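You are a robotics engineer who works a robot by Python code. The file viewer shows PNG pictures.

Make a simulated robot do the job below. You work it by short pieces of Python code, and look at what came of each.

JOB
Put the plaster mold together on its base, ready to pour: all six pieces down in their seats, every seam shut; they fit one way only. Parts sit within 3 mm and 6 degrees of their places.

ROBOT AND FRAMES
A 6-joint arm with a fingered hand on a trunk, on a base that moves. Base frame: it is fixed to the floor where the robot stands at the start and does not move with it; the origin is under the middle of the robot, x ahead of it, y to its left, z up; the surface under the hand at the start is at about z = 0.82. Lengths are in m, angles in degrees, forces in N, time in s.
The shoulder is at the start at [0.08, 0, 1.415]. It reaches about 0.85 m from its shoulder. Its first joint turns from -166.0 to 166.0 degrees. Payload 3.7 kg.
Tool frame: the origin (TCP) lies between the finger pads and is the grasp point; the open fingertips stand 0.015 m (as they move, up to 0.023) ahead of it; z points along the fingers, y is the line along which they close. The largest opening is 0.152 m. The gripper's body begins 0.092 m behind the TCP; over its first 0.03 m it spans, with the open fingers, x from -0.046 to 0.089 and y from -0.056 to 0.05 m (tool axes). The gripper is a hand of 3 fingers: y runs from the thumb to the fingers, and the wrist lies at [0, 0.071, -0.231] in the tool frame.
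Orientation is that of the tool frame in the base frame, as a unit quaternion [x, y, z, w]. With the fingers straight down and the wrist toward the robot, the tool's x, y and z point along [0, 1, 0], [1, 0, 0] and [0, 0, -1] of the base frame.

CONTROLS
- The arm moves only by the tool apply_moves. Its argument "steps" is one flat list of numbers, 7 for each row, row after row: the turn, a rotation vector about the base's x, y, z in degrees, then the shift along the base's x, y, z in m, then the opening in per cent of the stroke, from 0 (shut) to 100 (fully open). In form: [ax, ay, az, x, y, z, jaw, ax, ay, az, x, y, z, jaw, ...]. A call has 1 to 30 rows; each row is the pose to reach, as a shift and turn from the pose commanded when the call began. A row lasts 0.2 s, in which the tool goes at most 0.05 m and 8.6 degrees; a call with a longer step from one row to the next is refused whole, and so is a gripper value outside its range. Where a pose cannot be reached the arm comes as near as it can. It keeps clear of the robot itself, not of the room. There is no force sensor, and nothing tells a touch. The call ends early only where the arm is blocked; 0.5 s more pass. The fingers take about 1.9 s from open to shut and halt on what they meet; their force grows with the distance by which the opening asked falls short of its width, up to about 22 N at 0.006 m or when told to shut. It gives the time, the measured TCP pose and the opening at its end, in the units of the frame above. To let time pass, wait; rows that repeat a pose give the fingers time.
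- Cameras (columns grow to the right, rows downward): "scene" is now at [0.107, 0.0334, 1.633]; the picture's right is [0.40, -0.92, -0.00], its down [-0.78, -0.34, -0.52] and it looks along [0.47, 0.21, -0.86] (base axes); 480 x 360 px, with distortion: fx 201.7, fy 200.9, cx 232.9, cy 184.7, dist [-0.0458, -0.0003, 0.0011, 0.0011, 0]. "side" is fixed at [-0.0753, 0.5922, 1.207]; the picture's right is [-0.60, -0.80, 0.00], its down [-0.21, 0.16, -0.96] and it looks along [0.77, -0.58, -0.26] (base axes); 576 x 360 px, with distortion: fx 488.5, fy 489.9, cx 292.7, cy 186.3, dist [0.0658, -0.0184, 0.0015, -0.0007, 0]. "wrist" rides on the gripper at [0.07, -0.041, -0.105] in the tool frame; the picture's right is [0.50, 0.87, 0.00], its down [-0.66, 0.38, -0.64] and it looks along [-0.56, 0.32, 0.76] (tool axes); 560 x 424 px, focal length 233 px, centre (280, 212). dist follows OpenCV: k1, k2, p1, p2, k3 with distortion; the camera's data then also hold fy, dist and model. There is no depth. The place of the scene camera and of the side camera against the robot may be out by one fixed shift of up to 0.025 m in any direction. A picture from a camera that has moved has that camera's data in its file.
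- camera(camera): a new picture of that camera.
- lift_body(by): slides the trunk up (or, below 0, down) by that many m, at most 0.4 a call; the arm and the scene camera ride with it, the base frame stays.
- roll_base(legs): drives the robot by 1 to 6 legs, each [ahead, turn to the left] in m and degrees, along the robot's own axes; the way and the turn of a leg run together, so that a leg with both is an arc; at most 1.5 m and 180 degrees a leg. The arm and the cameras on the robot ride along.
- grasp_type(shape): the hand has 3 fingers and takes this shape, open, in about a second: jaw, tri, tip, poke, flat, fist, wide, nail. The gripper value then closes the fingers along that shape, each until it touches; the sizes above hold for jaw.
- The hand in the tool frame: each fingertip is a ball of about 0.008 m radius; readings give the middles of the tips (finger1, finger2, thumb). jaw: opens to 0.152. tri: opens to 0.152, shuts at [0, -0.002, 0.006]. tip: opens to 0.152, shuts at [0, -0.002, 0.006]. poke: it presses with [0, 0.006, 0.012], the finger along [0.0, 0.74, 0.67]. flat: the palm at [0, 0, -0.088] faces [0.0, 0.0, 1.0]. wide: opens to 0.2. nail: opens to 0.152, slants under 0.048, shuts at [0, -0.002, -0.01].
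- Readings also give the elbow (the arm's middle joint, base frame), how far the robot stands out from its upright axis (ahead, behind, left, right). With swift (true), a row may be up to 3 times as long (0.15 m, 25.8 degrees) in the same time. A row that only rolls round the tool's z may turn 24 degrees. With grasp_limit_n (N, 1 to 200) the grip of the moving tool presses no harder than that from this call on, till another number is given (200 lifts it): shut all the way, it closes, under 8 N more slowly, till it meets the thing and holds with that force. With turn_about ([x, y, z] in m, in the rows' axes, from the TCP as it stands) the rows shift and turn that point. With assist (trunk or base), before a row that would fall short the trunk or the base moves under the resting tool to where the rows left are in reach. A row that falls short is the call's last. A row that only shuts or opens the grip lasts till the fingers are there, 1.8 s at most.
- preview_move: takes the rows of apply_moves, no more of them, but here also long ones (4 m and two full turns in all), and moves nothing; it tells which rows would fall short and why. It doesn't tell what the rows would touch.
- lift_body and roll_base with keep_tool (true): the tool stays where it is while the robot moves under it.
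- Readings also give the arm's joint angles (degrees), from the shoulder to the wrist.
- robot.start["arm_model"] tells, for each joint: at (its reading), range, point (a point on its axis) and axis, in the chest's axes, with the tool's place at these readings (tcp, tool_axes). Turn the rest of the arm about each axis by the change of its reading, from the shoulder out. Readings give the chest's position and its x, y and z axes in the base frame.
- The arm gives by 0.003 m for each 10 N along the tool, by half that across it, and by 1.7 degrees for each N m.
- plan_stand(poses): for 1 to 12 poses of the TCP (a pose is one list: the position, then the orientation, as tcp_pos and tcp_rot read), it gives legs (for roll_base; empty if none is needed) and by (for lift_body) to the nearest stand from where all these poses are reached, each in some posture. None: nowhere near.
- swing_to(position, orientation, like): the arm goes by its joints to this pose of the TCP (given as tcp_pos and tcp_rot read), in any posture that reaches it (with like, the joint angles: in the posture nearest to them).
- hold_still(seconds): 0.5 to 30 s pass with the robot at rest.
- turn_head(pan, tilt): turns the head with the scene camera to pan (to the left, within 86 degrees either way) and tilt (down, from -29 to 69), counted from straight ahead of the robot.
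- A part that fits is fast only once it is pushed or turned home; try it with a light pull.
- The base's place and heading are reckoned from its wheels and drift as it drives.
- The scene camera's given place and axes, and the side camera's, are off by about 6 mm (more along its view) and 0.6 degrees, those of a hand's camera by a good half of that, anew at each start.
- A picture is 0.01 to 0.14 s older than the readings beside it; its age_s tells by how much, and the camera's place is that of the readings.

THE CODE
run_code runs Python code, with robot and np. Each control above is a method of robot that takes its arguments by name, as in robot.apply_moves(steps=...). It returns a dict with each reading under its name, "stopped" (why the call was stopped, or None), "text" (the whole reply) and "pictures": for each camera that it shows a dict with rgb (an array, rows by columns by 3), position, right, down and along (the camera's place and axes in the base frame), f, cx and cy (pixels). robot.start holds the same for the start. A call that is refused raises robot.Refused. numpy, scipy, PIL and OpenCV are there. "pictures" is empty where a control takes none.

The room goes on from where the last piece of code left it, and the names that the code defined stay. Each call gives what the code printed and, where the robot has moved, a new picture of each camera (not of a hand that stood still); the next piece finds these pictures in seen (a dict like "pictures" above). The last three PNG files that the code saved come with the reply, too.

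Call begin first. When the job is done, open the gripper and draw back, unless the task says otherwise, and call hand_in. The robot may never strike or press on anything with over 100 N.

Request:
begin()

```text
The code runs in /workdir/runs/start0.
t: 0.0
tcp_pos: [0.5232, -0.2898, 1.0465]
tcp_rot: [0.707, 0.707, 0.0, 0.001]
finger_gap: 0.1518
shape: jaw
fingertips: [[0.0728, 0.0415, 0.0059], [-0.073, 0.0418, 0.0061], [0.0002, -0.0837, 0.0054]]
joint angles: [29.5, 73.9, 0.0, 6.7, -20.5, -115.2, -32.5]
elbow: [0.3753, -0.1651, 1.3537]
trunk travel left (down, up): [-0.775, 0.065]
robot x, y, heading: [-0.0008, 0.0005, -0.0]
stands out: [0.655, 0.268, 0.304, 0.376]
chest position: [0.0005, -0.0008, 1.416]
chest axes: [[1.0, 0.0, 0.0], [0.0, 1.0, 0.0001], [0.0, -0.0001, 1.0]]
head pan, tilt: [23.6, 58.8]
at 0 s; pictures: scene, wrist, side
```

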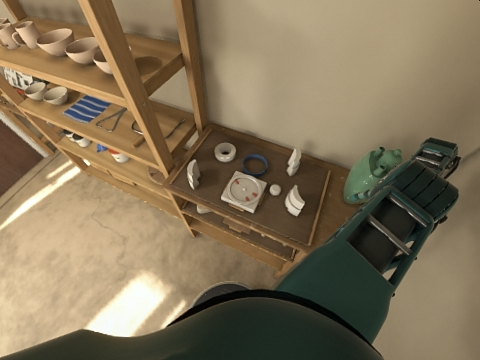

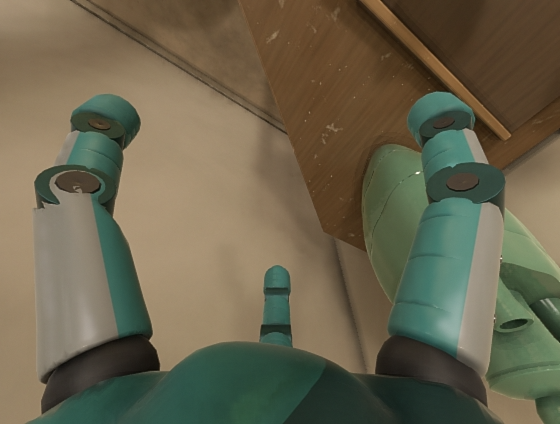

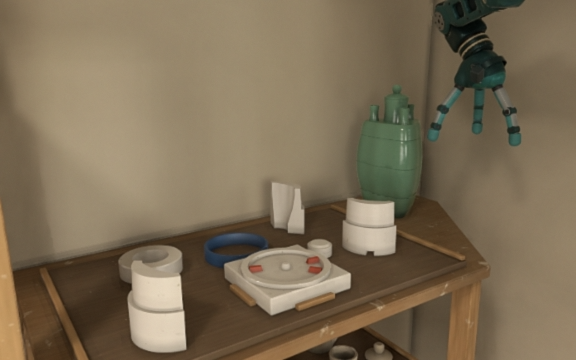

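```python
import numpy as np, cv2
from PIL import Image
s=robot.start
print(s.keys())
for k,v in s.items():
    if k not in('pictures','text'): print(k,v)
for c,p in s['pictures'].items():
    print(c,{k:v for k,v in p.items() if k!='rgb'})
def crop(p,box,scale,name):
    im=Image.fromarray(p['rgb'] if isinstance(p,dict) else p).crop(box)
    im=im.resize((int(im.width*scale),int(im.height*scale)),Image.BICUBIC); im.save(name)
crop(s['pictures']['scene'],(160,110,360,260),6,'a.png')
crop(s['pictures']['side'],(100,160,420,360),4,'b.png')
```

```text
dict_keys(['stopped', 'text', 't', 'tcp_pos', 'tcp_rot', 'finger_gap', 'shape', 'fingertips', 'joint angles', 'elbow', 'trunk travel left (down, up)', 'robot x, y, heading', 'stands out', 'chest position', 'chest axes', 'head pan, tilt', 'pictures', 'arm_model'])
stopped None
t 0.0
tcp_pos [0.5232, -0.2898, 1.0465]
tcp_rot [0.707, 0.707, 0.0, 0.001]
finger_gap 0.1518
shape jaw
fingertips [[0.0728, 0.0415, 0.0059], [-0.073, 0.0418, 0.0061], [0.0002, -0.0837, 0.0054]]
joint angles [29.5, 73.9, 0.0, 6.7, -20.5, -115.2, -32.5]
elbow [0.3753, -0.1651, 1.3537]
trunk travel left (down, up) [-0.775, 0.065]
robot x, y, heading [-0.0008, 0.0005, -0.0]
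stands out [0.655, 0.268, 0.304, 0.376]
chest position [0.0005, -0.0008, 1.416]
chest axes [[1.0, 0.0, 0.0], [0.0, 1.0, 0.0001], [0.0, -0.0001, 1.0]]
head pan, tilt [23.6, 58.8]
arm_model {'at': [29.5, 73.89, 0.0, 6.74, -20.48, -115.17, -32.48], 'range': [[-164.0, 164.0], [-66.0, 124.0], [0.0, 0.0], [2.0, 147.0], [-164.0, 164.0], [-115.0, 55.0], [-172.0, 172.0]], 'point': [[0.0799, 0.0002, 0.0983], [0.0799, 0.0002, 0.0001], [0.1656, -0.0483, -0.0283], [0.3738, -0.1661, -0.0609], [0.4407, -0.204, -0.1092], [0.5936, -0.2904, -0.1381], [0.5487, -0.2905, -0.1919]], 'axis': [[0.0, -0.0001, -1.0], [-0.4924, -0.8704, 0.0001], [0.0, 0.0, 0.0], [-0.4924, -0.8704, 0.0001], [0.8588, -0.4858, -0.1628], [-0.4117, -0.8434, 0.3452], [-0.6412, -0.001, -0.7673]], 'slides': [False, False, False, False, False, False, False], 'tcp': [0.5233, -0.2907, -0.3689], 'tool_axes': [[-0.0004, 1.0, -0.0011], [1.0, 0.0004, 0.002], [0.002, -0.0011, -1.0]]}
scene {'position': array([0.107 , 0.0334, 1.633 ]), 'right': array([ 3.999e-01, -9.165e-01, -1.000e-04]), 'down': array([-0.7844, -0.3422, -0.5174]), 'along': array([ 0.4742,  0.207 , -0.8557]), 'f': 201.7, 'cx': 232.9, 'cy': 184.7, 'fy': 200.9, 'dist': array([-0.0458, -0.0003,  0.0011,  0.0011,  0.    ]), 'model': 'radial', 'age_s': 0.022}
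wrist {'position': array([ 0.484, -0.221,  1.151]), 'right': array([0.8659, 0.5001, 0.0026]), 'down': array([ 0.3805, -0.6623,  0.6454]), 'along': array([ 0.3245, -0.5579, -0.7638]), 'f': 233.3, 'cx': 280.0, 'cy': 212.0, 'age_s': 0.044}
side {'position': array([-0.0753,  0.5922,  1.207 ]), 'right': array([-0.5981, -0.8014,  0.    ]), 'down': array([-0.2117,  0.158 , -0.9645]), 'along': array([ 0.7729, -0.5769, -0.2642]), 'f': 488.5, 'cx': 292.7, 'cy': 186.3, 'fy': 489.9, 'dist': array([ 0.0658, -0.0184,  0.0015, -0.0007,  0.    ]), 'model': 'radial', 'age_s': 0.038}
at 0 s; pictures: a.png, b.png
```

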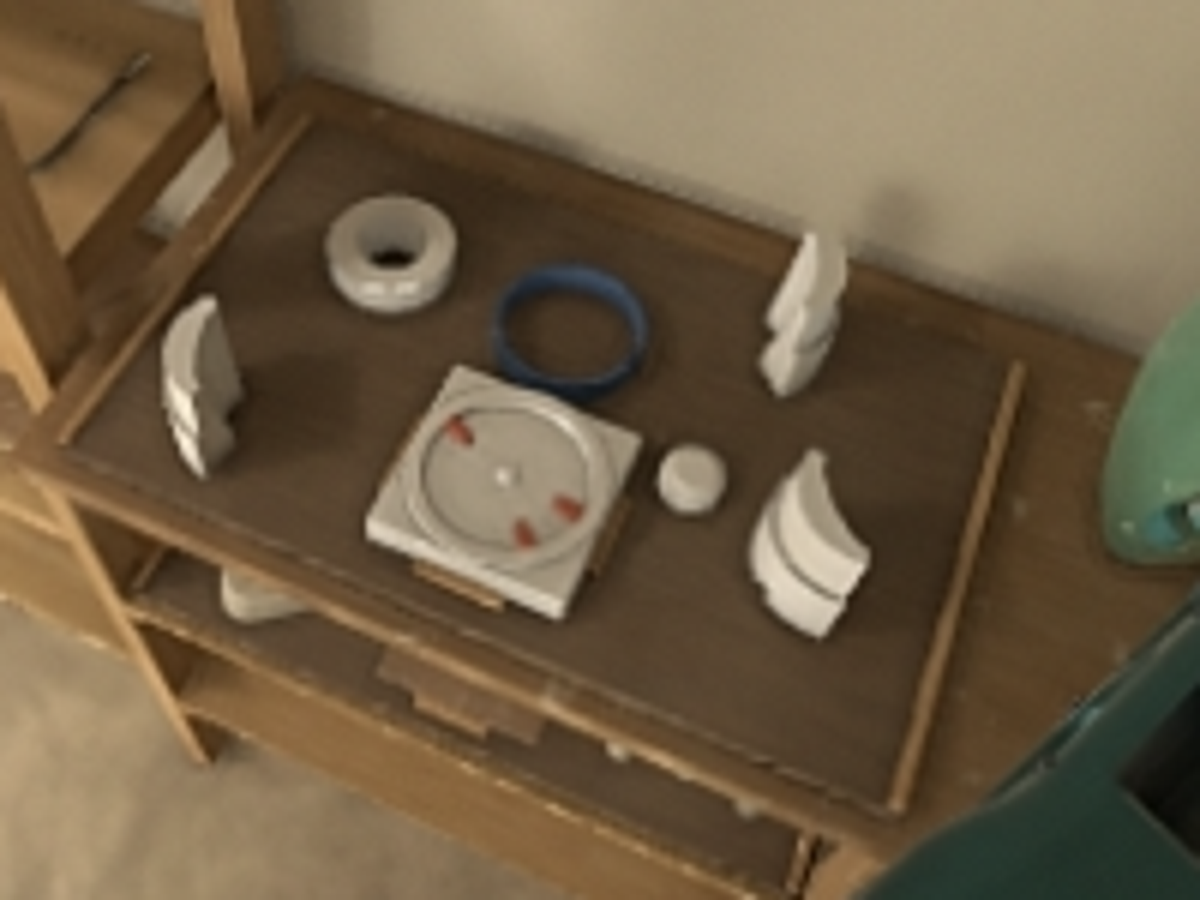

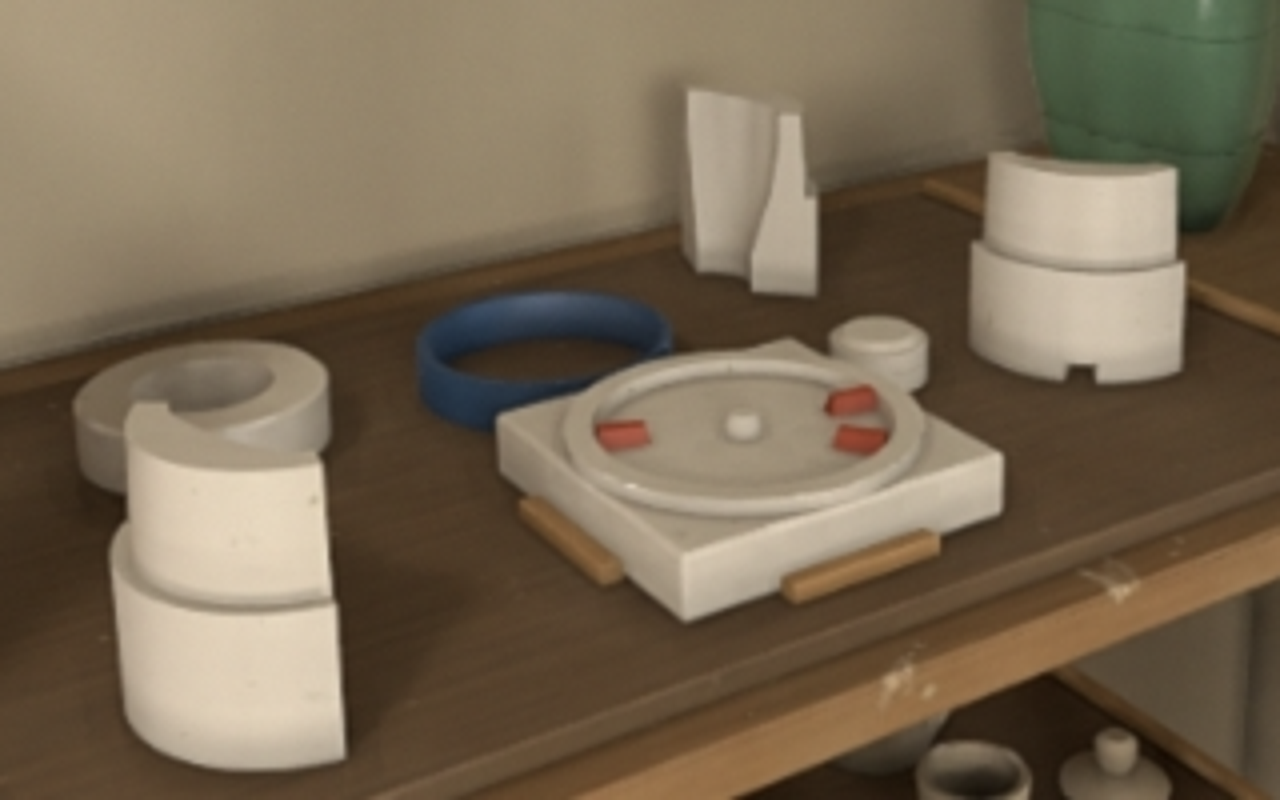

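```python
from scipy.spatial.transform import Rotation as Rot
from scipy.optimize import least_squares
np.set_printoptions(precision=4,suppress=True,linewidth=150)
def K(p): return np.array([[p['f'],0,p['cx']],[0,p.get('fy',p['f']),p['cy']],[0,0,1.]])
def Rc(p):
    M=np.array([p['right'],p['down'],p['along']],float).T
    u,_,vt=np.linalg.svd(M); return u@vt
def dist(p): return np.array(p.get('dist',np.zeros(5)),float)
def ray(p,uv):
    n=cv2.undistortPoints(np.array(uv,float).reshape(-1,1,2),K(p),dist(p)).reshape(-1,2)
    d=np.c_[n,np.ones(len(n))]@Rc(p).T
    return d/np.linalg.norm(d,axis=1)[:,None]
def onz(p,uv,z):
    d=ray(p,uv); o=np.array(p['position']); return o+d*((z-o[2])/d[:,2])[:,None]
def proj(p,X):
    X=np.array(X,float).reshape(-1,3); c=(X-p['position'])@Rc(p)
    return cv2.projectPoints(c,np.zeros(3),np.zeros(3),K(p),dist(p))[0].reshape(-1,2)
def tri(obs):
    A=np.zeros((3,3));b=np.zeros(3)
    for p,uv in obs:
        d=ray(p,uv)[0];M=np.eye(3)-np.outer(d,d);A+=M;b+=M@p['position']
    X=np.linalg.solve(A,b); return X,[proj(p,X)[0]-uv for p,uv in obs]
sc=s['pictures']['scene'];sd=s['pictures']['side']
S=lambda u,v:(160+u/6-.5,110+v/6-.5); D=lambda u,v:(100+u/4-.5,160+v/4-.5)
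for n,a,b in [('pin',(507,475),(742,418)),('c1',(367,520),(685,553)),('c2',(565,603),(1001,455)),('c3',(457,367),(498,415)),('c4',(642,437),(790,340)),('plug',(692,473),(879,330)),('collar',(392,245),(203,378)),('band',(571,325),(546,335)),('wall3',(815,450),(990,155)),('wall3b',(868,555),(1176,168)),('wall2',(810,233),(688,90)),('wall1',(208,298),(150,405))]:
    print(n,*tri([(sc,S(*a)),(sd,D(*b))]))
print(onz(sc,[S(305,75),S(1130,360),S(20,445),S(880,850),S(1020,365),S(895,810)],.82))
```

```text
pin [0.5251 0.1627 0.8752] [array([0.1625, 0.6147]), array([-1.4505, -0.8819])]
c1 [0.4529 0.2404 0.8708] [array([0.1854, 0.7329]), array([-1.9381, -1.19  ])]
c2 [0.4505 0.0893 0.8667] [array([0.1592, 0.8105]), array([-1.8982, -1.0226])]
c3 [0.6016 0.2341 0.869 ] [array([0.2527, 0.7803]), array([-1.8949, -1.2541])]
c4 [0.5991 0.0834 0.8666] [array([0.2407, 0.9092]), array([-1.9524, -1.1883])]
plug [0.5858 0.0403 0.8651] [array([0.1948, 0.7774]), array([-1.6356, -0.9501])]
collar [0.6846 0.3269 0.8813] [array([0.2571, 0.635 ]), array([-1.6385, -1.1411])]
band [0.6769 0.168  0.8649] [array([0.2977, 0.939 ]), array([-2.0814, -1.3925])]
wall3 [ 0.5908 -0.0316  0.9368] [array([0.2469, 0.9719]), array([-1.8413, -1.0361])]
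wall3b [ 0.5231 -0.0838  0.9386] [array([0.3823, 1.7575]), array([-3.325 , -1.6587])]
wall2 [0.7757 0.0195 0.9389] [array([0.3227, 1.0532]), array([-1.9046, -1.3053])]
wall1 [0.5354 0.4002 0.9437] [array([0.6021, 1.382 ]), array([-4.0466, -2.8609])]
[[ 0.8992  0.5234  0.82  ]
 [ 0.8701 -0.2618  0.82  ]
 [ 0.4296  0.538   0.82  ]
 [ 0.3907 -0.1588  0.82  ]
 [ 0.8268 -0.1766  0.82  ]
 [ 0.4208 -0.162   0.82  ]]
at 0 s; pictures: none, as the robot has not moved
```

```python
am=s['arm_model']
Q0=np.array(am['at']);RNG=np.array(am['range']);PT=np.array(am['point']);AX=np.array(am['axis'])
T0p=np.array(am['tcp']);T0R=np.array(am['tool_axes']).T
u_,_,v_=np.linalg.svd(T0R);T0R=u_@v_
JI=[0,1,3,4,5,6]
def fk(q,full=False):
    R=np.eye(3);t=np.zeros(3);pts=[]
    for i in JI:
        pts.append(R@PT[i]+t)
        Ri=Rot.from_rotvec(AX[i]/np.linalg.norm(AX[i])*np.radians(q[i]-Q0[i])).as_matrix()
        t=t+R@(PT[i]-Ri@PT[i]);R=R@Ri
    return (R@T0p+t,R@T0R,np.array(pts)) if full else (R@T0p+t,R@T0R)
def Rdown(yaw):  # yaw 0: tool x=[0,1,0], y=[1,0,0]
    return Rot.from_euler('z',yaw,degrees=True).as_matrix()@np.array([[0,1,0],[1,0,0],[0,0,-1.]]).T
def ik(p,R,q0,chest=np.array([0,0,1.416]),hd=0):
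    Rz=Rot.from_euler('z',hd,degrees=True).as_matrix()
    p=Rz.T@(np.array(p)-chest);R=Rz.T@R
    def f(x):
        q=np.zeros(7);q[JI]=x;pp,RR=fk(q)
        return np.r_[(pp-p),0.2*Rot.from_matrix(RR@R.T).as_rotvec()]
    x0=np.clip(np.array(q0)[JI],RNG[JI,0]+.01,RNG[JI,1]-.01)
    r=least_squares(f,x0,bounds=(RNG[JI,0],RNG[JI,1]),x_scale=50,max_nfev=60)
    q=np.zeros(7);q[JI]=r.x;return q,np.linalg.norm(r.fun)
for ch in (1.416,1.3,1.2):
  print('chest',ch)
  for yaw in range(-180,180,30):
    sols=[]
    for q0 in (Q0,[-15,50,0,60,0,-60,0],[-15,50,0,60,90,-60,90],[-15,50,0,60,-90,-60,-90],[-15,50,0,60,0,30,170],[-15,50,0,60,0,30,-170]):
        q,e=ik([.525,.16,.93],Rdown(yaw),q0,np.array([0,0,ch]))
        if e<1e-3 and not any(np.abs(q-x).max()<2 for x in sols): sols.append(q)
    print(yaw,[list(np.round(x[JI]).astype(int)) for x in sols])
```

```text
chest 1.416
-180 [[np.int64(-23), np.int64(20), np.int64(90), np.int64(-15), np.int64(-72), np.int64(-157)]]
-150 [[np.int64(-18), np.int64(19), np.int64(91), np.int64(8), np.int64(-71), np.int64(168)]]
-120 [[np.int64(-14), np.int64(22), np.int64(86), np.int64(28), np.int64(-79), np.int64(135)]]
-90 [[np.int64(-11), np.int64(28), np.int64(76), np.int64(39), np.int64(-94), np.int64(108)]]
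-60 [[np.int64(-12), np.int64(35), np.int64(63), np.int64(40), np.int64(-108), np.int64(81)]]
-30 []
0 []
30 []
60 []
90 [[np.int64(-27), np.int64(38), np.int64(58), np.int64(-38), np.int64(-112), np.int64(-72)]]
120 [[np.int64(-28), np.int64(30), np.int64(72), np.int64(-41), np.int64(-98), np.int64(-99)]]
150 [[np.int64(-27), np.int64(24), np.int64(83), np.int64(-33), np.int64(-84), np.int64(-126)]]
chest 1.3
-180 [[np.int64(-23), np.int64(27), np.int64(104), np.int64(-15), np.int64(-94), np.int64(-163)]]
-150 [[np.int64(-18), np.int64(27), np.int64(105), np.int64(8), np.int64(-93), np.int64(171)]]
-120 [[np.int64(-14), np.int64(29), np.int64(100), np.int64(28), np.int64(-99), np.int64(146)]]
-90 [[np.int64(-11), np.int64(34), np.int64(91), np.int64(42), np.int64(-110), np.int64(122)]]
-60 []
-30 []
0 []
30 []
60 []
90 []
120 [[np.int64(-28), np.int64(36), np.int64(88), np.int64(-45), np.int64(-114), np.int64(-114)]]
150 [[np.int64(-27), np.int64(31), np.int64(98), np.int64(-33), np.int64(-102), np.int64(-138)]]
chest 1.2
-180 [[np.int64(-23), np.int64(39), np.int64(110), np.int64(-16), np.int64(-110), np.int64(-167)]]
-150 []
-120 [[np.int64(-14), np.int64(40), np.int64(106), np.int64(30), np.int64(-113), np.int64(154)]]
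-90 []
-60 []
-30 []
0 []
30 []
60 []
90 []
120 []
150 [[np.int64(-27), np.int64(41), np.int64(104), np.int64(-37), np.int64(-115), np.int64(-148)]]
at 0 s; pictures: none, as the robot has not moved
```

```python
print('vase',tri([(sc,(384,150)),(sd,(397,88))]))
print(onz(sd,[(390,216)],.84))
ST={'r':s}
def upd(r):
    ST['r']=r
    if r.get('stopped'): print('STOPPED',r['stopped'])
    return r
def P(): return np.array(ST['r']['tcp_pos'])
def RR(): return Rot.from_quat(ST['r']['tcp_rot']).as_matrix()
def yawof(R): return np.degrees(np.arctan2(R[1,1],R[0,1]))
def info():
    r=ST['r'];R=RR();print('t',r['t'],'tcp',P(),'yaw %.2f'%yawof(R),'z',R[:,2],'gap',r['finger_gap'],'q',r['joint angles'],'chest',r['chest position'])
CMD={'p':P(),'R':RR(),'j':100}
def sync(): CMD['p']=P();CMD['R']=RR()
def rows_to(wps,step=0.03,astep=6):
    rows=[];p0,R0,j0=CMD['p'],CMD['R'],CMD['j'];pa,Ra,ja=p0,R0,j0
    for (p,R,j) in wps:
        p=pa if p is None else np.array(p,float);R=Ra if R is None else R;j=ja if j is None else j
        rv=Rot.from_matrix(R@Ra.T).as_rotvec()
        n=max(1,int(np.ceil(max(np.linalg.norm(p-pa)/step,np.degrees(np.linalg.norm(rv))/astep)-1e-6)))
        for k in range(1,n+1):
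            f=k/n;rows.append((pa+(p-pa)*f,Rot.from_rotvec(rv*f).as_matrix()@Ra,ja+(j-ja)*f))
        pa,Ra,ja=p,R,j
    return rows
def flat(rows):
    out=[]
    for p,R,j in rows: out+=list(np.degrees(Rot.from_matrix(R@CMD['R'].T).as_rotvec()))+list(p-CMD['p'])+[j]
    return [float(x) for x in out]
def check(rows,verbose=True):
    q=np.array(ST['r']['joint angles']);ch=np.array(ST['r']['chest position']);hd=ST['r']['robot x, y, heading'][2];worst=0;marg=999
    for p,R,j in rows:
        q,e=ik(p,R,q,ch,hd);worst=max(worst,e);marg=min(marg,np.min(np.minimum(q[JI]-RNG[JI,0],RNG[JI,1]-q[JI])))
    if verbose: print('check err %.4f margin %.1f'%(worst,marg),np.round(q[JI]))
    return worst,marg
def run(rows,force=False,**kw):
    w,m=check(rows,False)
    if w>2e-3 and not force: raise RuntimeError('unreachable %f'%w)
    for i in range(0,len(rows),30):
        ch=rows[i:i+30];r=upd(robot.apply_moves(steps=flat(ch),**kw))
        CMD['p'],CMD['R'],CMD['j']=ch[-1]
        if r.get('stopped'):
            print(r['text']);sync();raise RuntimeError('stopped')
    return r
def move(p=None,R=None,j=None,step=0.03,astep=6,**kw):
    if R is not None and np.isscalar(R): R=Rdown(R)
    return run(rows_to([(p,R,j)],step,astep),**kw)
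r=upd(robot.lift_body(by=0.06));sync();info()
Rz=Rot.from_euler('z',30,degrees=True).as_matrix();sh=np.array([.08,0,0])
rows=[]
for a in np.arange(5,36,5):
    Rz=Rot.from_euler('z',a,degrees=True).as_matrix();rows.append((Rz@(P()-sh)+sh,Rz@RR(),100))
check(rows);r=run(rows,force=True);info();print(r['text'])
```

```text
vase (array([ 0.6896, -0.2552,  1.1356]), [array([1.0277, 4.1532]), array([-5.389 , -3.2701])])
[[ 0.6547 -0.2348  0.84  ]]
t 1.3 tcp [ 0.5238 -0.2907  1.1043] yaw 0.00 z [ 0.0014 -0.0014 -1.    ] gap 0.1518 q [29.5, 74.0, 0.0, 6.5, -20.4, -115.0, -32.4] chest [0.0004, 0.0002, 1.4749]
check err 0.0004 margin 0.0 [  -6.   74.    7.  -20. -115.  -32.]
t 3.3 tcp [0.6099 0.0173 1.1058] yaw 34.97 z [ 0.0017 -0.0054 -1.    ] gap 0.1518 q [-5.7, 73.2, 0.0, 8.4, -20.8, -116.3, -32.6] chest [0.0005, 0.0001, 1.4748]
t: 3.3
tcp_pos: [0.6099, 0.0173, 1.1058]
tcp_rot: [0.462, 0.887, -0.002, 0.002]
finger_gap: 0.1518
shape: jaw
fingertips: [[0.0728, 0.0415, 0.0059], [-0.073, 0.0418, 0.0061], [0.0002, -0.0837, 0.0054]]
joint angles: [-5.7, 73.2, 0.0, 8.4, -20.8, -116.3, -32.6]
elbow: [0.4137, 0.0315, 1.4048]
joints allow a turn about the tool's z of: [0.0, 0.0]
trunk travel left (down, up): [-0.835, 0.005]
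robot x, y, heading: [-0.0008, 0.0005, -0.0]
stands out: [0.722, 0.268, 0.304, 0.304]
chest position: [0.0005, 0.0001, 1.4748]
chest axes: [[1.0, 0.0, -0.0001], [0.0, 1.0, 0.0002], [0.0001, -0.0002, 1.0]]
head pan, tilt: [23.6, 58.8]
at 3 s; pictures: scene, wrist, side
```

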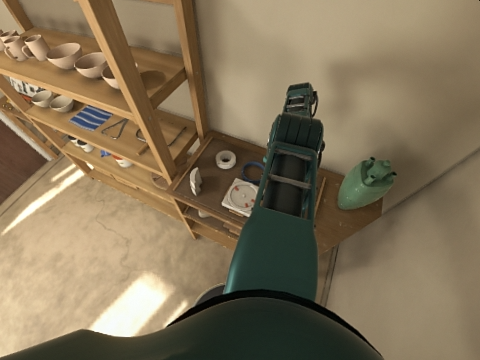

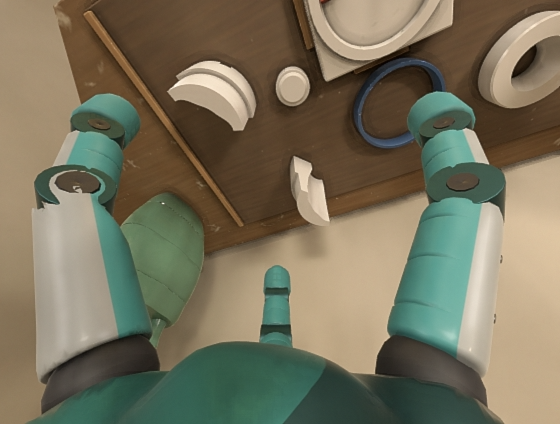

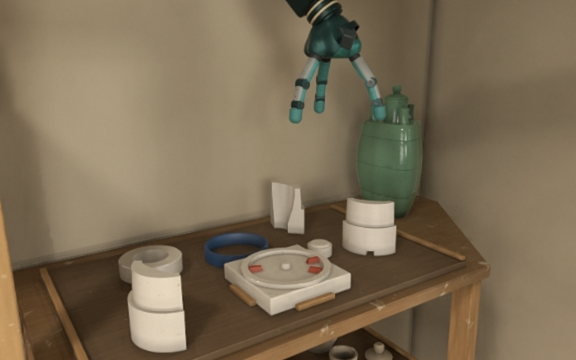

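```python
PH=[]
def snap(name=None,cams=('wrist',)):
    out=[]
    for c in cams:
        r=robot.camera(camera=c);p=r['pictures'][c];p['cam']=c
        if 'tcp_pos' in r: ST['r']={**ST['r'],**{k:v for k,v in r.items() if k not in('pictures',)}}
        p['tp']=P();p['tR']=RR();p['name']=name;p['tips']=ST['r']['fingertips'];PH.append(p);out.append(len(PH)-1)
    return out
print(snap('first'));print(robot.camera(camera='wrist')['text'])
rows=rows_to([([.52,.12,1.06],Rdown(125),100)])
check(rows)
print(robot.preview_move(steps=flat(rows))['text'])
```

```text
[0]
taken
check err 0.0849 margin 0.0 [-25.  68.   2. -41. -86. -92.]
would fall short: row 1, 2, 3, 4, 5, 6, 7, 8, 9, 10, 11, 12, 13, 14, 15, 16 (row 1: joint 3 at its end (1 is at the shoulder); short by 0.005 m and 2.0 degrees; another posture of the arm reaches the last pose; with assist the robot looks for a place from which the rows are in reach)
fingertips at the last pose, as now bent (base frame): [[0.436, 0.112, 1.055], [0.555, 0.196, 1.055], [0.568, 0.051, 1.055]]
at 3 s; pictures: scene, wrist, side
```

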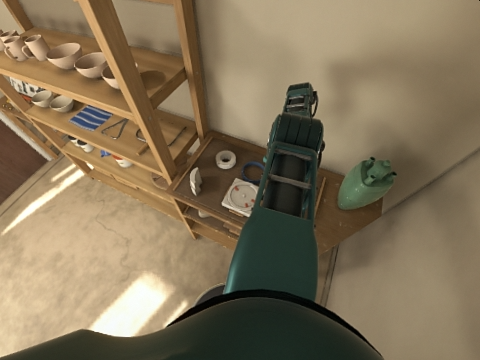

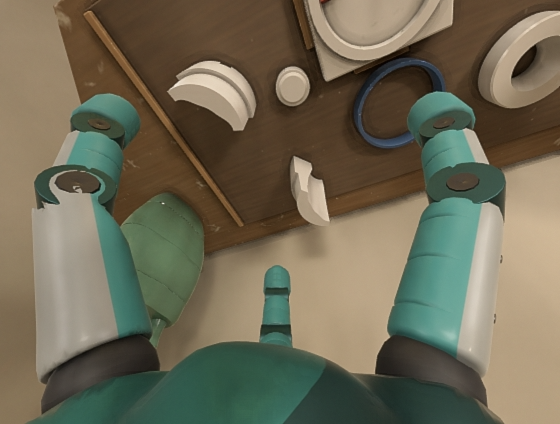

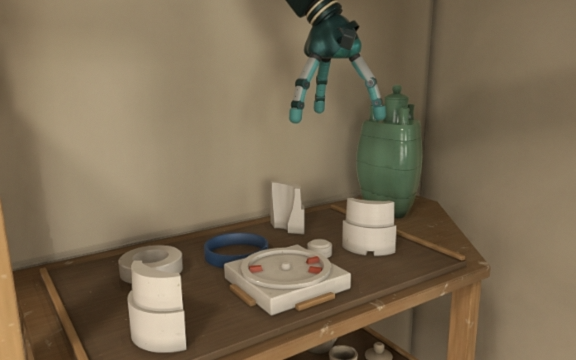

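```python
def chest(): return np.array(ST['r']['chest position'])
def Rh(): return Rot.from_euler('z',ST['r']['robot x, y, heading'][2],degrees=True).as_matrix()
def fkw(q):
    p,R=fk(q);return Rh()@p+chest(),Rh()@R
SEEDS=[[-15,30,0,80,-30,-90,-120],[-15,30,0,80,30,-90,120]]
def iks(p,R):
    out=[]
    for q0 in SEEDS:
        q,e=ik(p,R,q0,chest(),ST['r']['robot x, y, heading'][2])
        if e<1e-3: out.append(q)
    return out
def jrows(q1,j=None,n=None):
    q0=np.array(ST['r']['joint angles']);j=CMD['j'] if j is None else j
    fine=[fkw(q0+(q1-q0)*f) for f in np.linspace(0,1,401)]
    rows=[];last=(CMD['p'],CMD['R'])
    for i,(p,R) in enumerate(fine):
        if np.linalg.norm(p-last[0])>0.03 or np.degrees(Rot.from_matrix(R@last[1].T).magnitude())>6 or i==400:
            rows.append((p,R,j));last=(p,R)
    return rows
q1=iks([.52,.12,1.08],Rdown(125));print(q1)
rows=jrows(q1[0])
for p,R,j in rows: print(p,R[:,2],round(yawof(R)))
print(robot.preview_move(steps=flat(rows))['text'])
```

```text
[array([ -24.002 ,   29.6065,    0.    ,   93.8965,  -41.7751, -108.7081, -120.213 ])]
[0.6173 0.0313 1.0996] [ 0.0187  0.0283 -0.9994] 41
[0.6218 0.0445 1.0939] [ 0.0309  0.0578 -0.9979] 47
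[0.6243 0.0571 1.0888] [ 0.0383  0.0839 -0.9957] 52
[0.6248 0.0695 1.0843] [ 0.0415  0.1068 -0.9934] 59
[0.6233 0.0809 1.0805] [ 0.0409  0.125  -0.9913] 65
[0.6199 0.0913 1.0774] [ 0.0372  0.1381 -0.9897] 71
[0.6147 0.1004 1.0748] [ 0.0313  0.1458 -0.9888] 77
[0.6079 0.1083 1.073 ] [ 0.024   0.1479 -0.9887] 83
[0.5992 0.115  1.0716] [ 0.0159  0.1441 -0.9894] 89
[0.5891 0.1201 1.071 ] [ 0.008   0.1344 -0.9909] 95
[0.5778 0.1236 1.0711] [ 0.0013  0.1189 -0.9929] 102
[0.5648 0.1255 1.072 ] [-0.0037  0.0971 -0.9953] 108
[0.5509 0.1255 1.0737] [-0.006   0.0699 -0.9975] 114
[0.5361 0.1237 1.0763] [-0.005   0.0378 -0.9993] 119
[0.52 0.12 1.08] [ 0. -0. -1.] 125
every row is in reach
fingertips at the last pose, as now bent (base frame): [[0.436, 0.112, 1.075], [0.555, 0.196, 1.075], [0.568, 0.051, 1.075]]
at 3 s; pictures: scene, wrist, side
```

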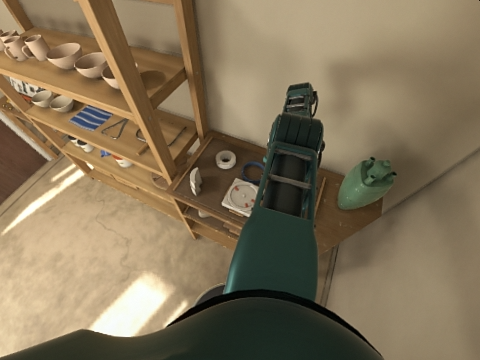

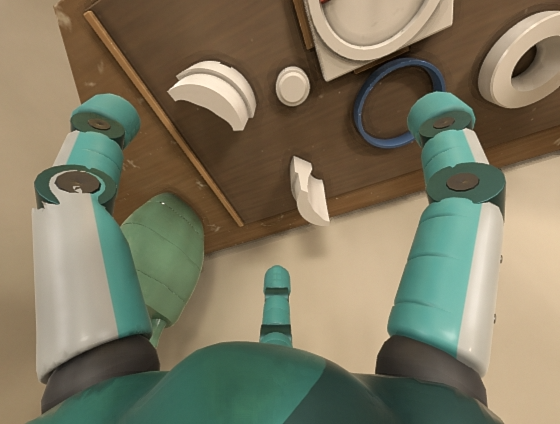

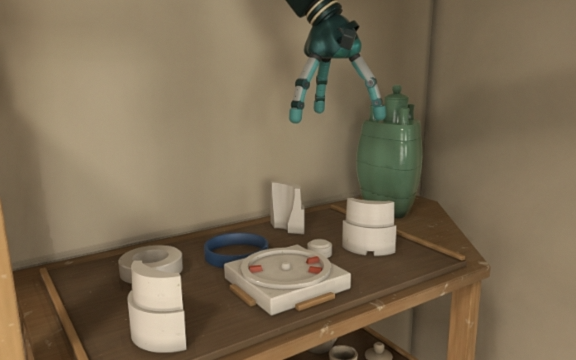

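```python
run(rows,force=True);info();print(snap('a'))
```

```text
t 6.9 tcp [0.5215 0.1201 1.0823] yaw 125.17 z [ 0.  0. -1.] gap 0.1518 q [-23.9, 29.9, 0.0, 93.8, -41.6, -108.7, -120.5] chest [0.0006, 0.0004, 1.4757]
[1]
at 7 s; pictures: scene, wrist, side
```

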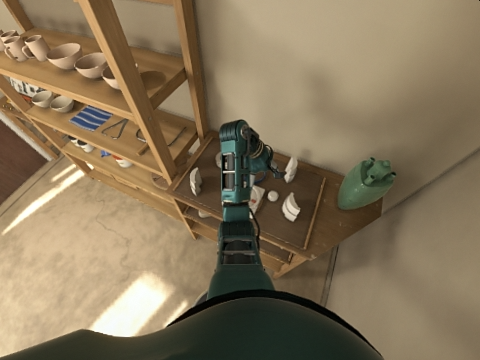

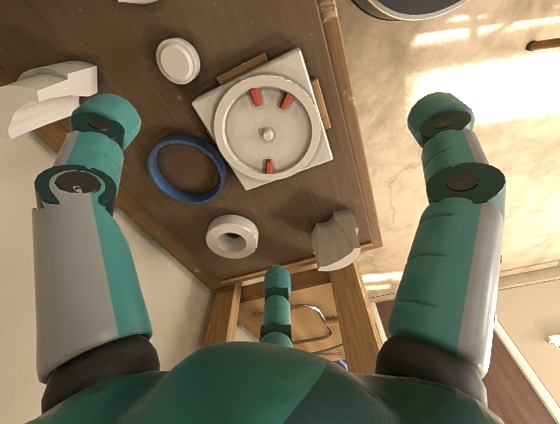

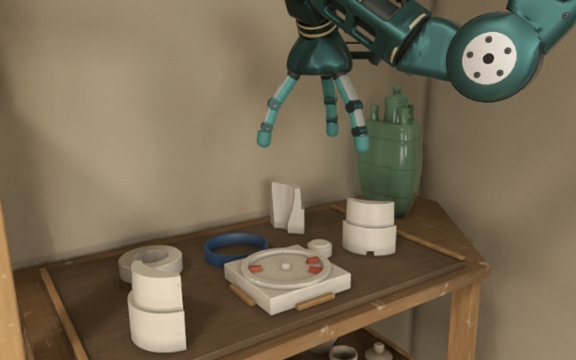

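```python
def look(p,yaw,name=None,j=None):
    move(p,yaw,j);upd(robot.hold_still(seconds=0.5));i=snap(name)[0];print(i,name,P(),round(yawof(RR()),2));return i
def sheet(ids,name,cols=2,scale=1.5):
    ims=[cv2.resize(PH[i]['rgb'],None,fx=scale,fy=scale,interpolation=cv2.INTER_CUBIC) for i in ids]
    for im,i in zip(ims,ids): cv2.putText(im,str(i),(5,25),0,0.9,(255,255,0),2)
    while len(ims)%cols: ims.append(ims[0]*0)
    Image.fromarray(np.vstack([np.hstack(ims[k:k+cols]) for k in range(0,len(ims),cols)])).save(name)
ids=[look([.525,.16,1.0],125),look([.525,.16,.99],95),look([.525,.16,.99],180),look([.525,.16,.93],180),look([.525,.16,.93],135),look([.525,.16,.93],90)]
move([.525,.16,1.0],125)
sheet(ids,'a.png')
```

```text
2 None [0.5254 0.16   1.    ] 125.17
3 None [0.5246 0.1603 0.991 ] 95.16
4 None [0.5253 0.1597 0.9919] -180.0
5 None [0.5234 0.1607 0.9327] -180.0
6 None [0.524  0.1608 0.9324] 134.92
7 None [0.5245 0.1599 0.9317] 90.0
at 22 s; pictures: scene, wrist, side, a.png
```

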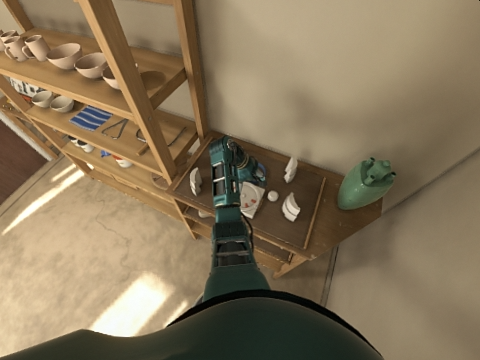

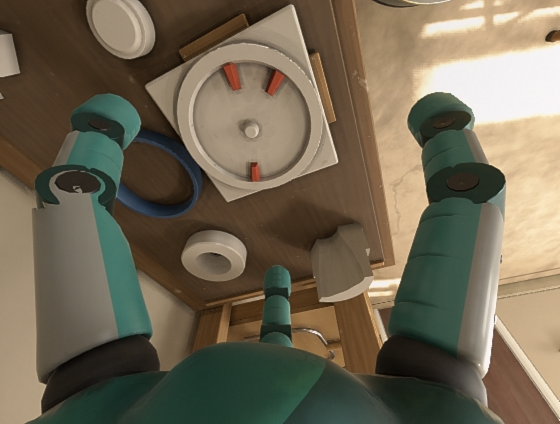

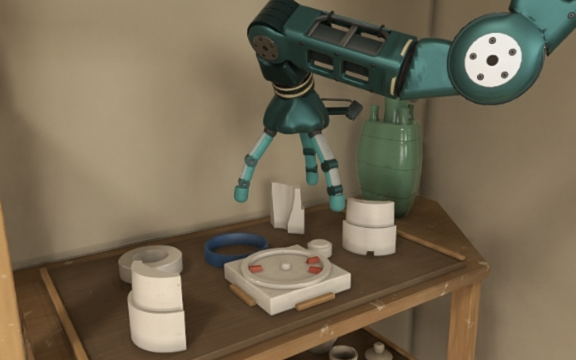

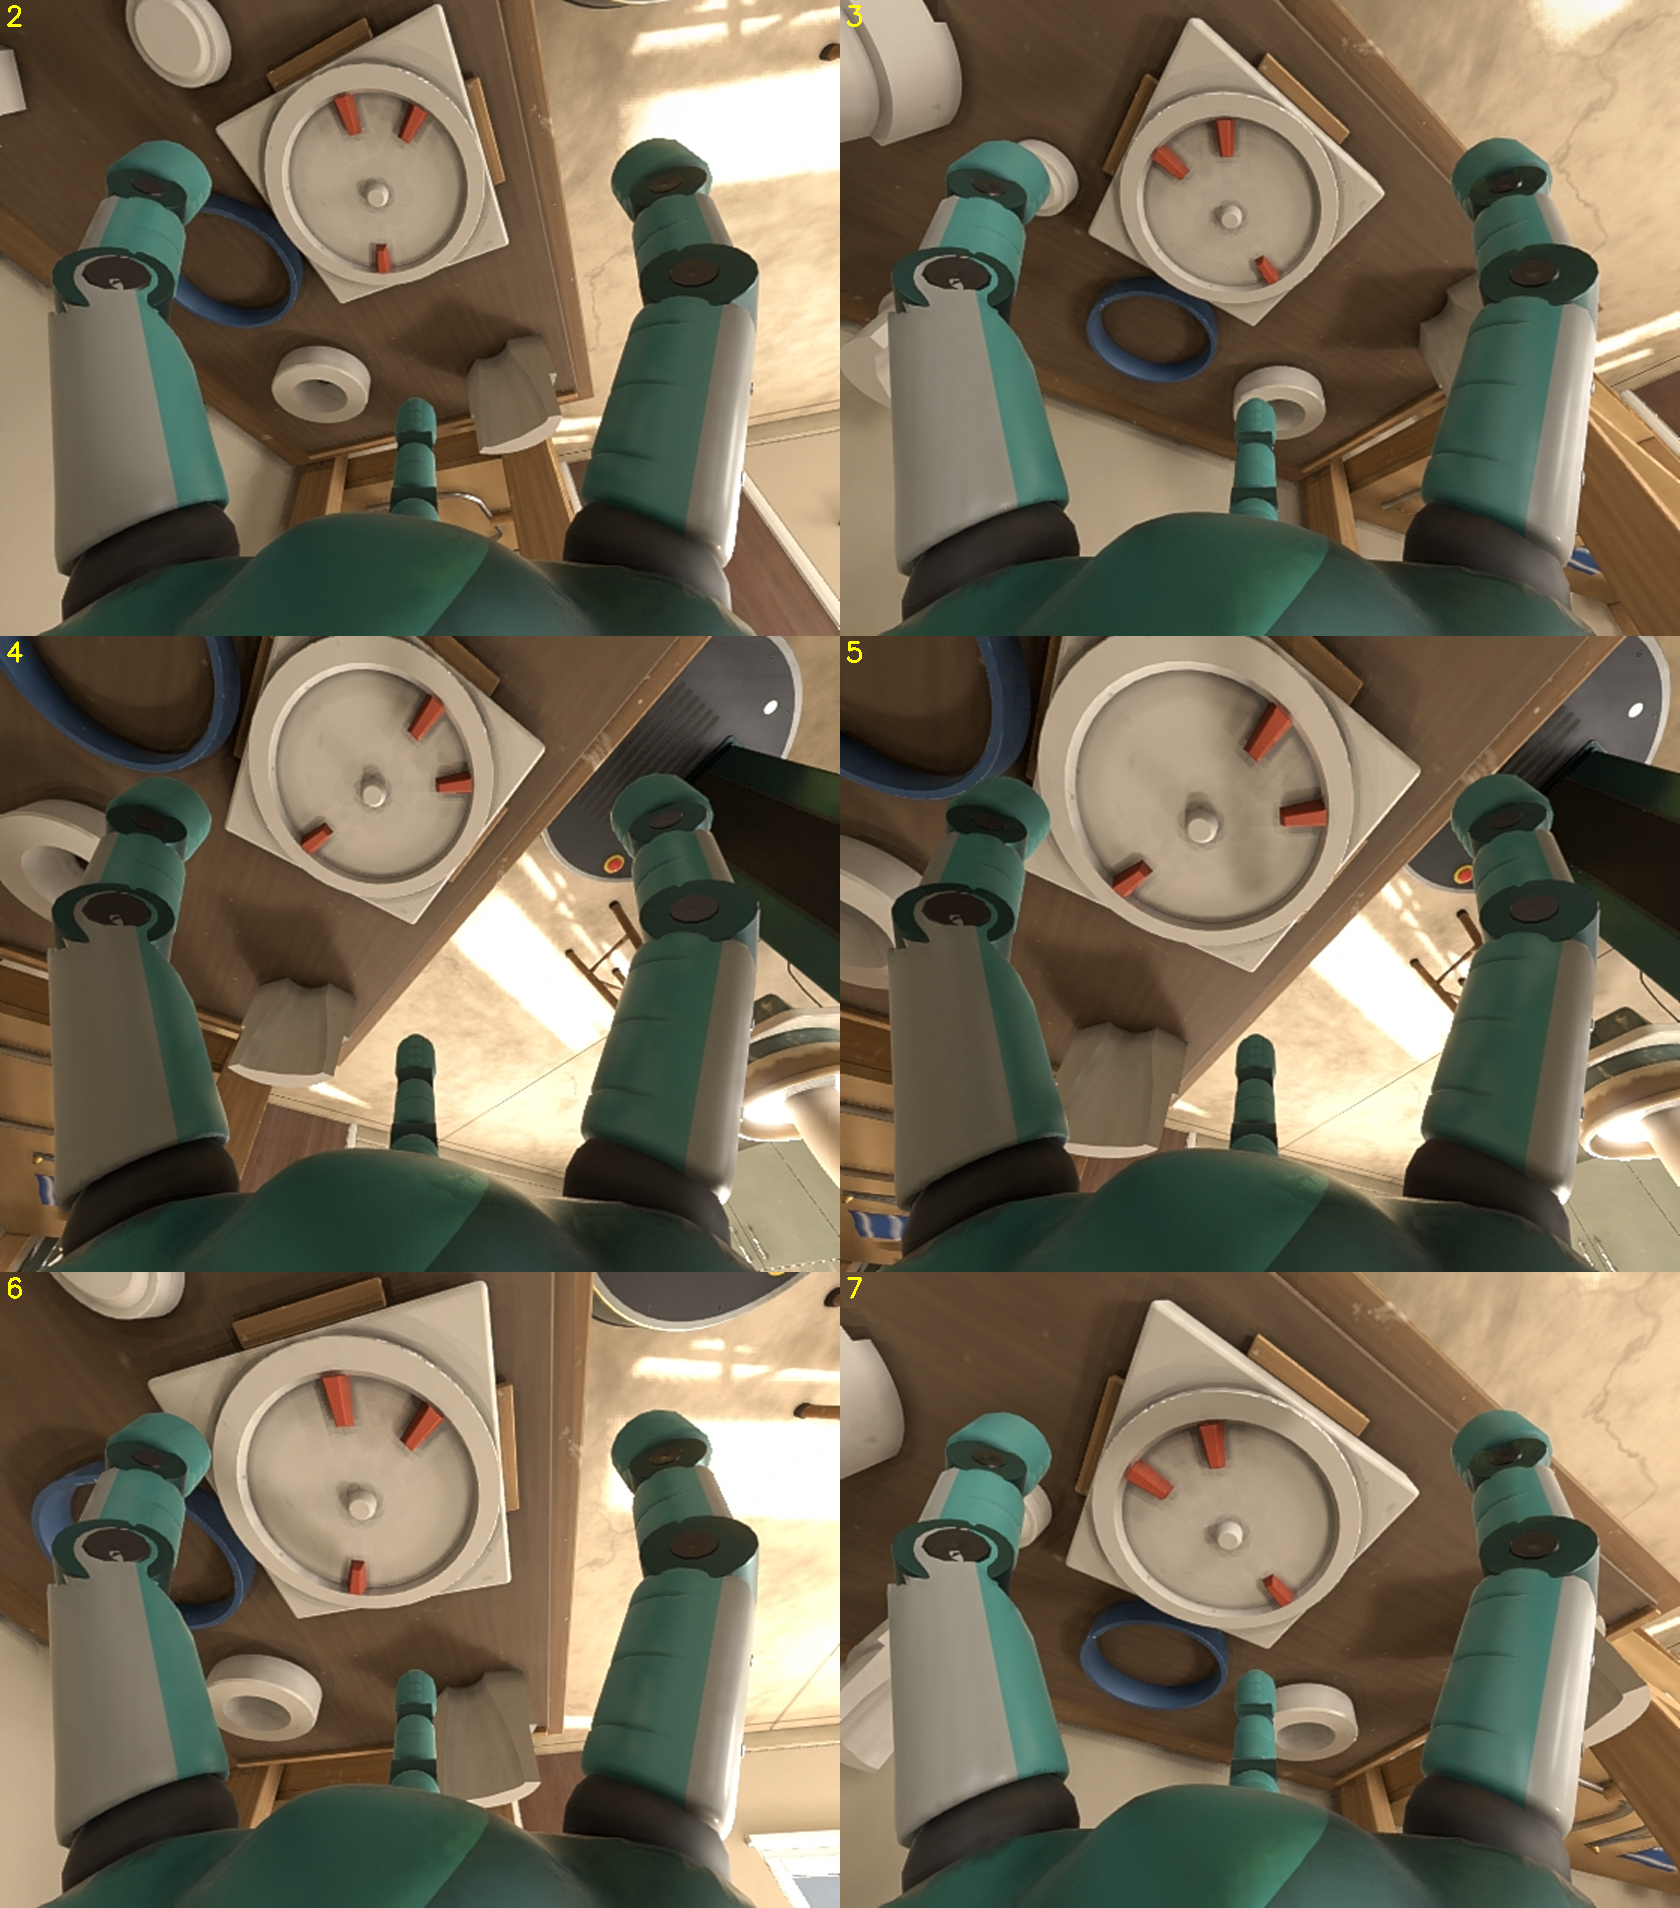

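```python
ids=[look([.56,-.03,1.0],100),look([.56,-.03,1.0],170),look([.66,-.03,1.0],110),look([.73,0.0,1.0],100),look([.73,0.0,1.0],165),look([.60,.05,1.0],150)]
sheet(ids,'a.png')
```

```text
8 None [ 0.5599 -0.0306  1.0022] 99.76
9 None [ 0.5598 -0.03    1.0019] 169.77
10 None [ 0.6589 -0.0302  1.0023] 110.04
Traceback (most recent call last):
  File "code9", line 2, in <module>
    ids=[look([.56,-.03,1.0],100),look([.56,-.03,1.0],170),look([.66,-.03,1.0],110),look([.73,0.0,1.0],100),look([.73,0.0,1.0],165),look([.60,.05,1.0],150)]
                                                                                    ~~~~^^^^^^^^^^^^^^^^^^^
  File "code8", line 3, in look
    move(p,yaw,j);upd(robot.hold_still(seconds=0.5));i=snap(name)[0];print(i,name,P(),round(yawof(RR()),2));return i
    ~~~~^^^^^^^^^
  File "code4", line 47, in move
    return run(rows_to([(p,R,j)],step,astep),**kw)
  File "code4", line 38, in run
    if w>2e-3 and not force: raise RuntimeError('unreachable %f'%w)
                             ^^^^^^^^^^^^^^^^^^^^^^^^^^^^^^^^^^^^^^
RuntimeError: unreachable 0.053509
at 31 s; pictures: scene, wrist, side
```

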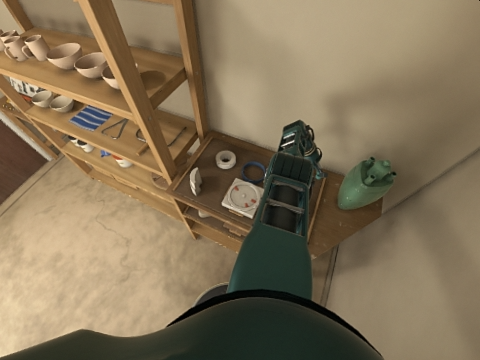

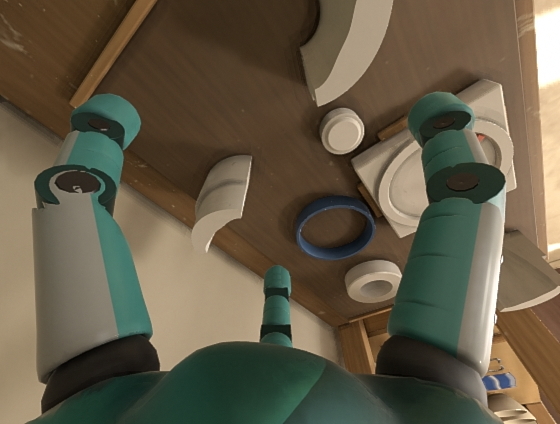

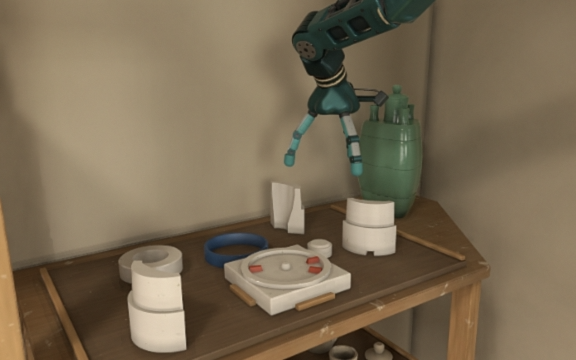

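```python
def yawrange(p,ch,base=(0,0),hd=0,stepd=10):
    ok=[]
    for yaw in range(0,360,stepd):
        for q0 in SEEDS:
            q,e=ik(p,Rdown(yaw),q0,np.array([base[0],base[1],ch]),hd)
            if e<5e-4 and q[3]>12: ok.append(yaw);break
    segs=[]
    for y in ok:
        if segs and y-segs[-1][1]==stepd: segs[-1][1]=y
        else: segs.append([y,y])
    return segs
for n,p in [('W1',(.5,.38,.92)),('W2',(.745,0,.92)),('W3',(.55,-.05,.92)),('base',(.525,.16,.95)),('basehi',(.525,.16,1.06)),('band',(.68,.165,.85)),('collar',(.685,.32,.86))]:
    print(n,[(ch,yawrange(p,ch)) for ch in (1.475,1.4,1.32,1.25)])
sheet([8,9,10],'a.png')
```

```text
W1 [(1.475, [[190, 210], [230, 260]]), (1.4, [[150, 210], [230, 290]]), (1.32, [[130, 210], [230, 320]]), (1.25, [[110, 210], [240, 330]])]
W2 [(1.475, []), (1.4, []), (1.32, []), (1.25, [[160, 170], [190, 200]])]
W3 [(1.475, [[60, 160], [180, 290]]), (1.4, [[60, 160], [190, 280]]), (1.32, [[90, 160], [190, 260]]), (1.25, [[110, 160], [190, 240]])]
base [(1.475, [[60, 190], [210, 340]]), (1.4, [[100, 190], [210, 300]]), (1.32, [[120, 190], [210, 280]]), (1.25, [[140, 180], [220, 260]])]
basehi [(1.475, [[110, 190], [210, 290]]), (1.4, [[130, 180], [210, 270]]), (1.32, [[160, 180], [220, 240]]), (1.25, [])]
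band [(1.475, []), (1.4, []), (1.32, [[180, 190], [210, 220]]), (1.25, [[150, 180], [210, 240]])]
collar [(1.475, []), (1.4, []), (1.32, []), (1.25, [])]
at 31 s; pictures: a.png
```

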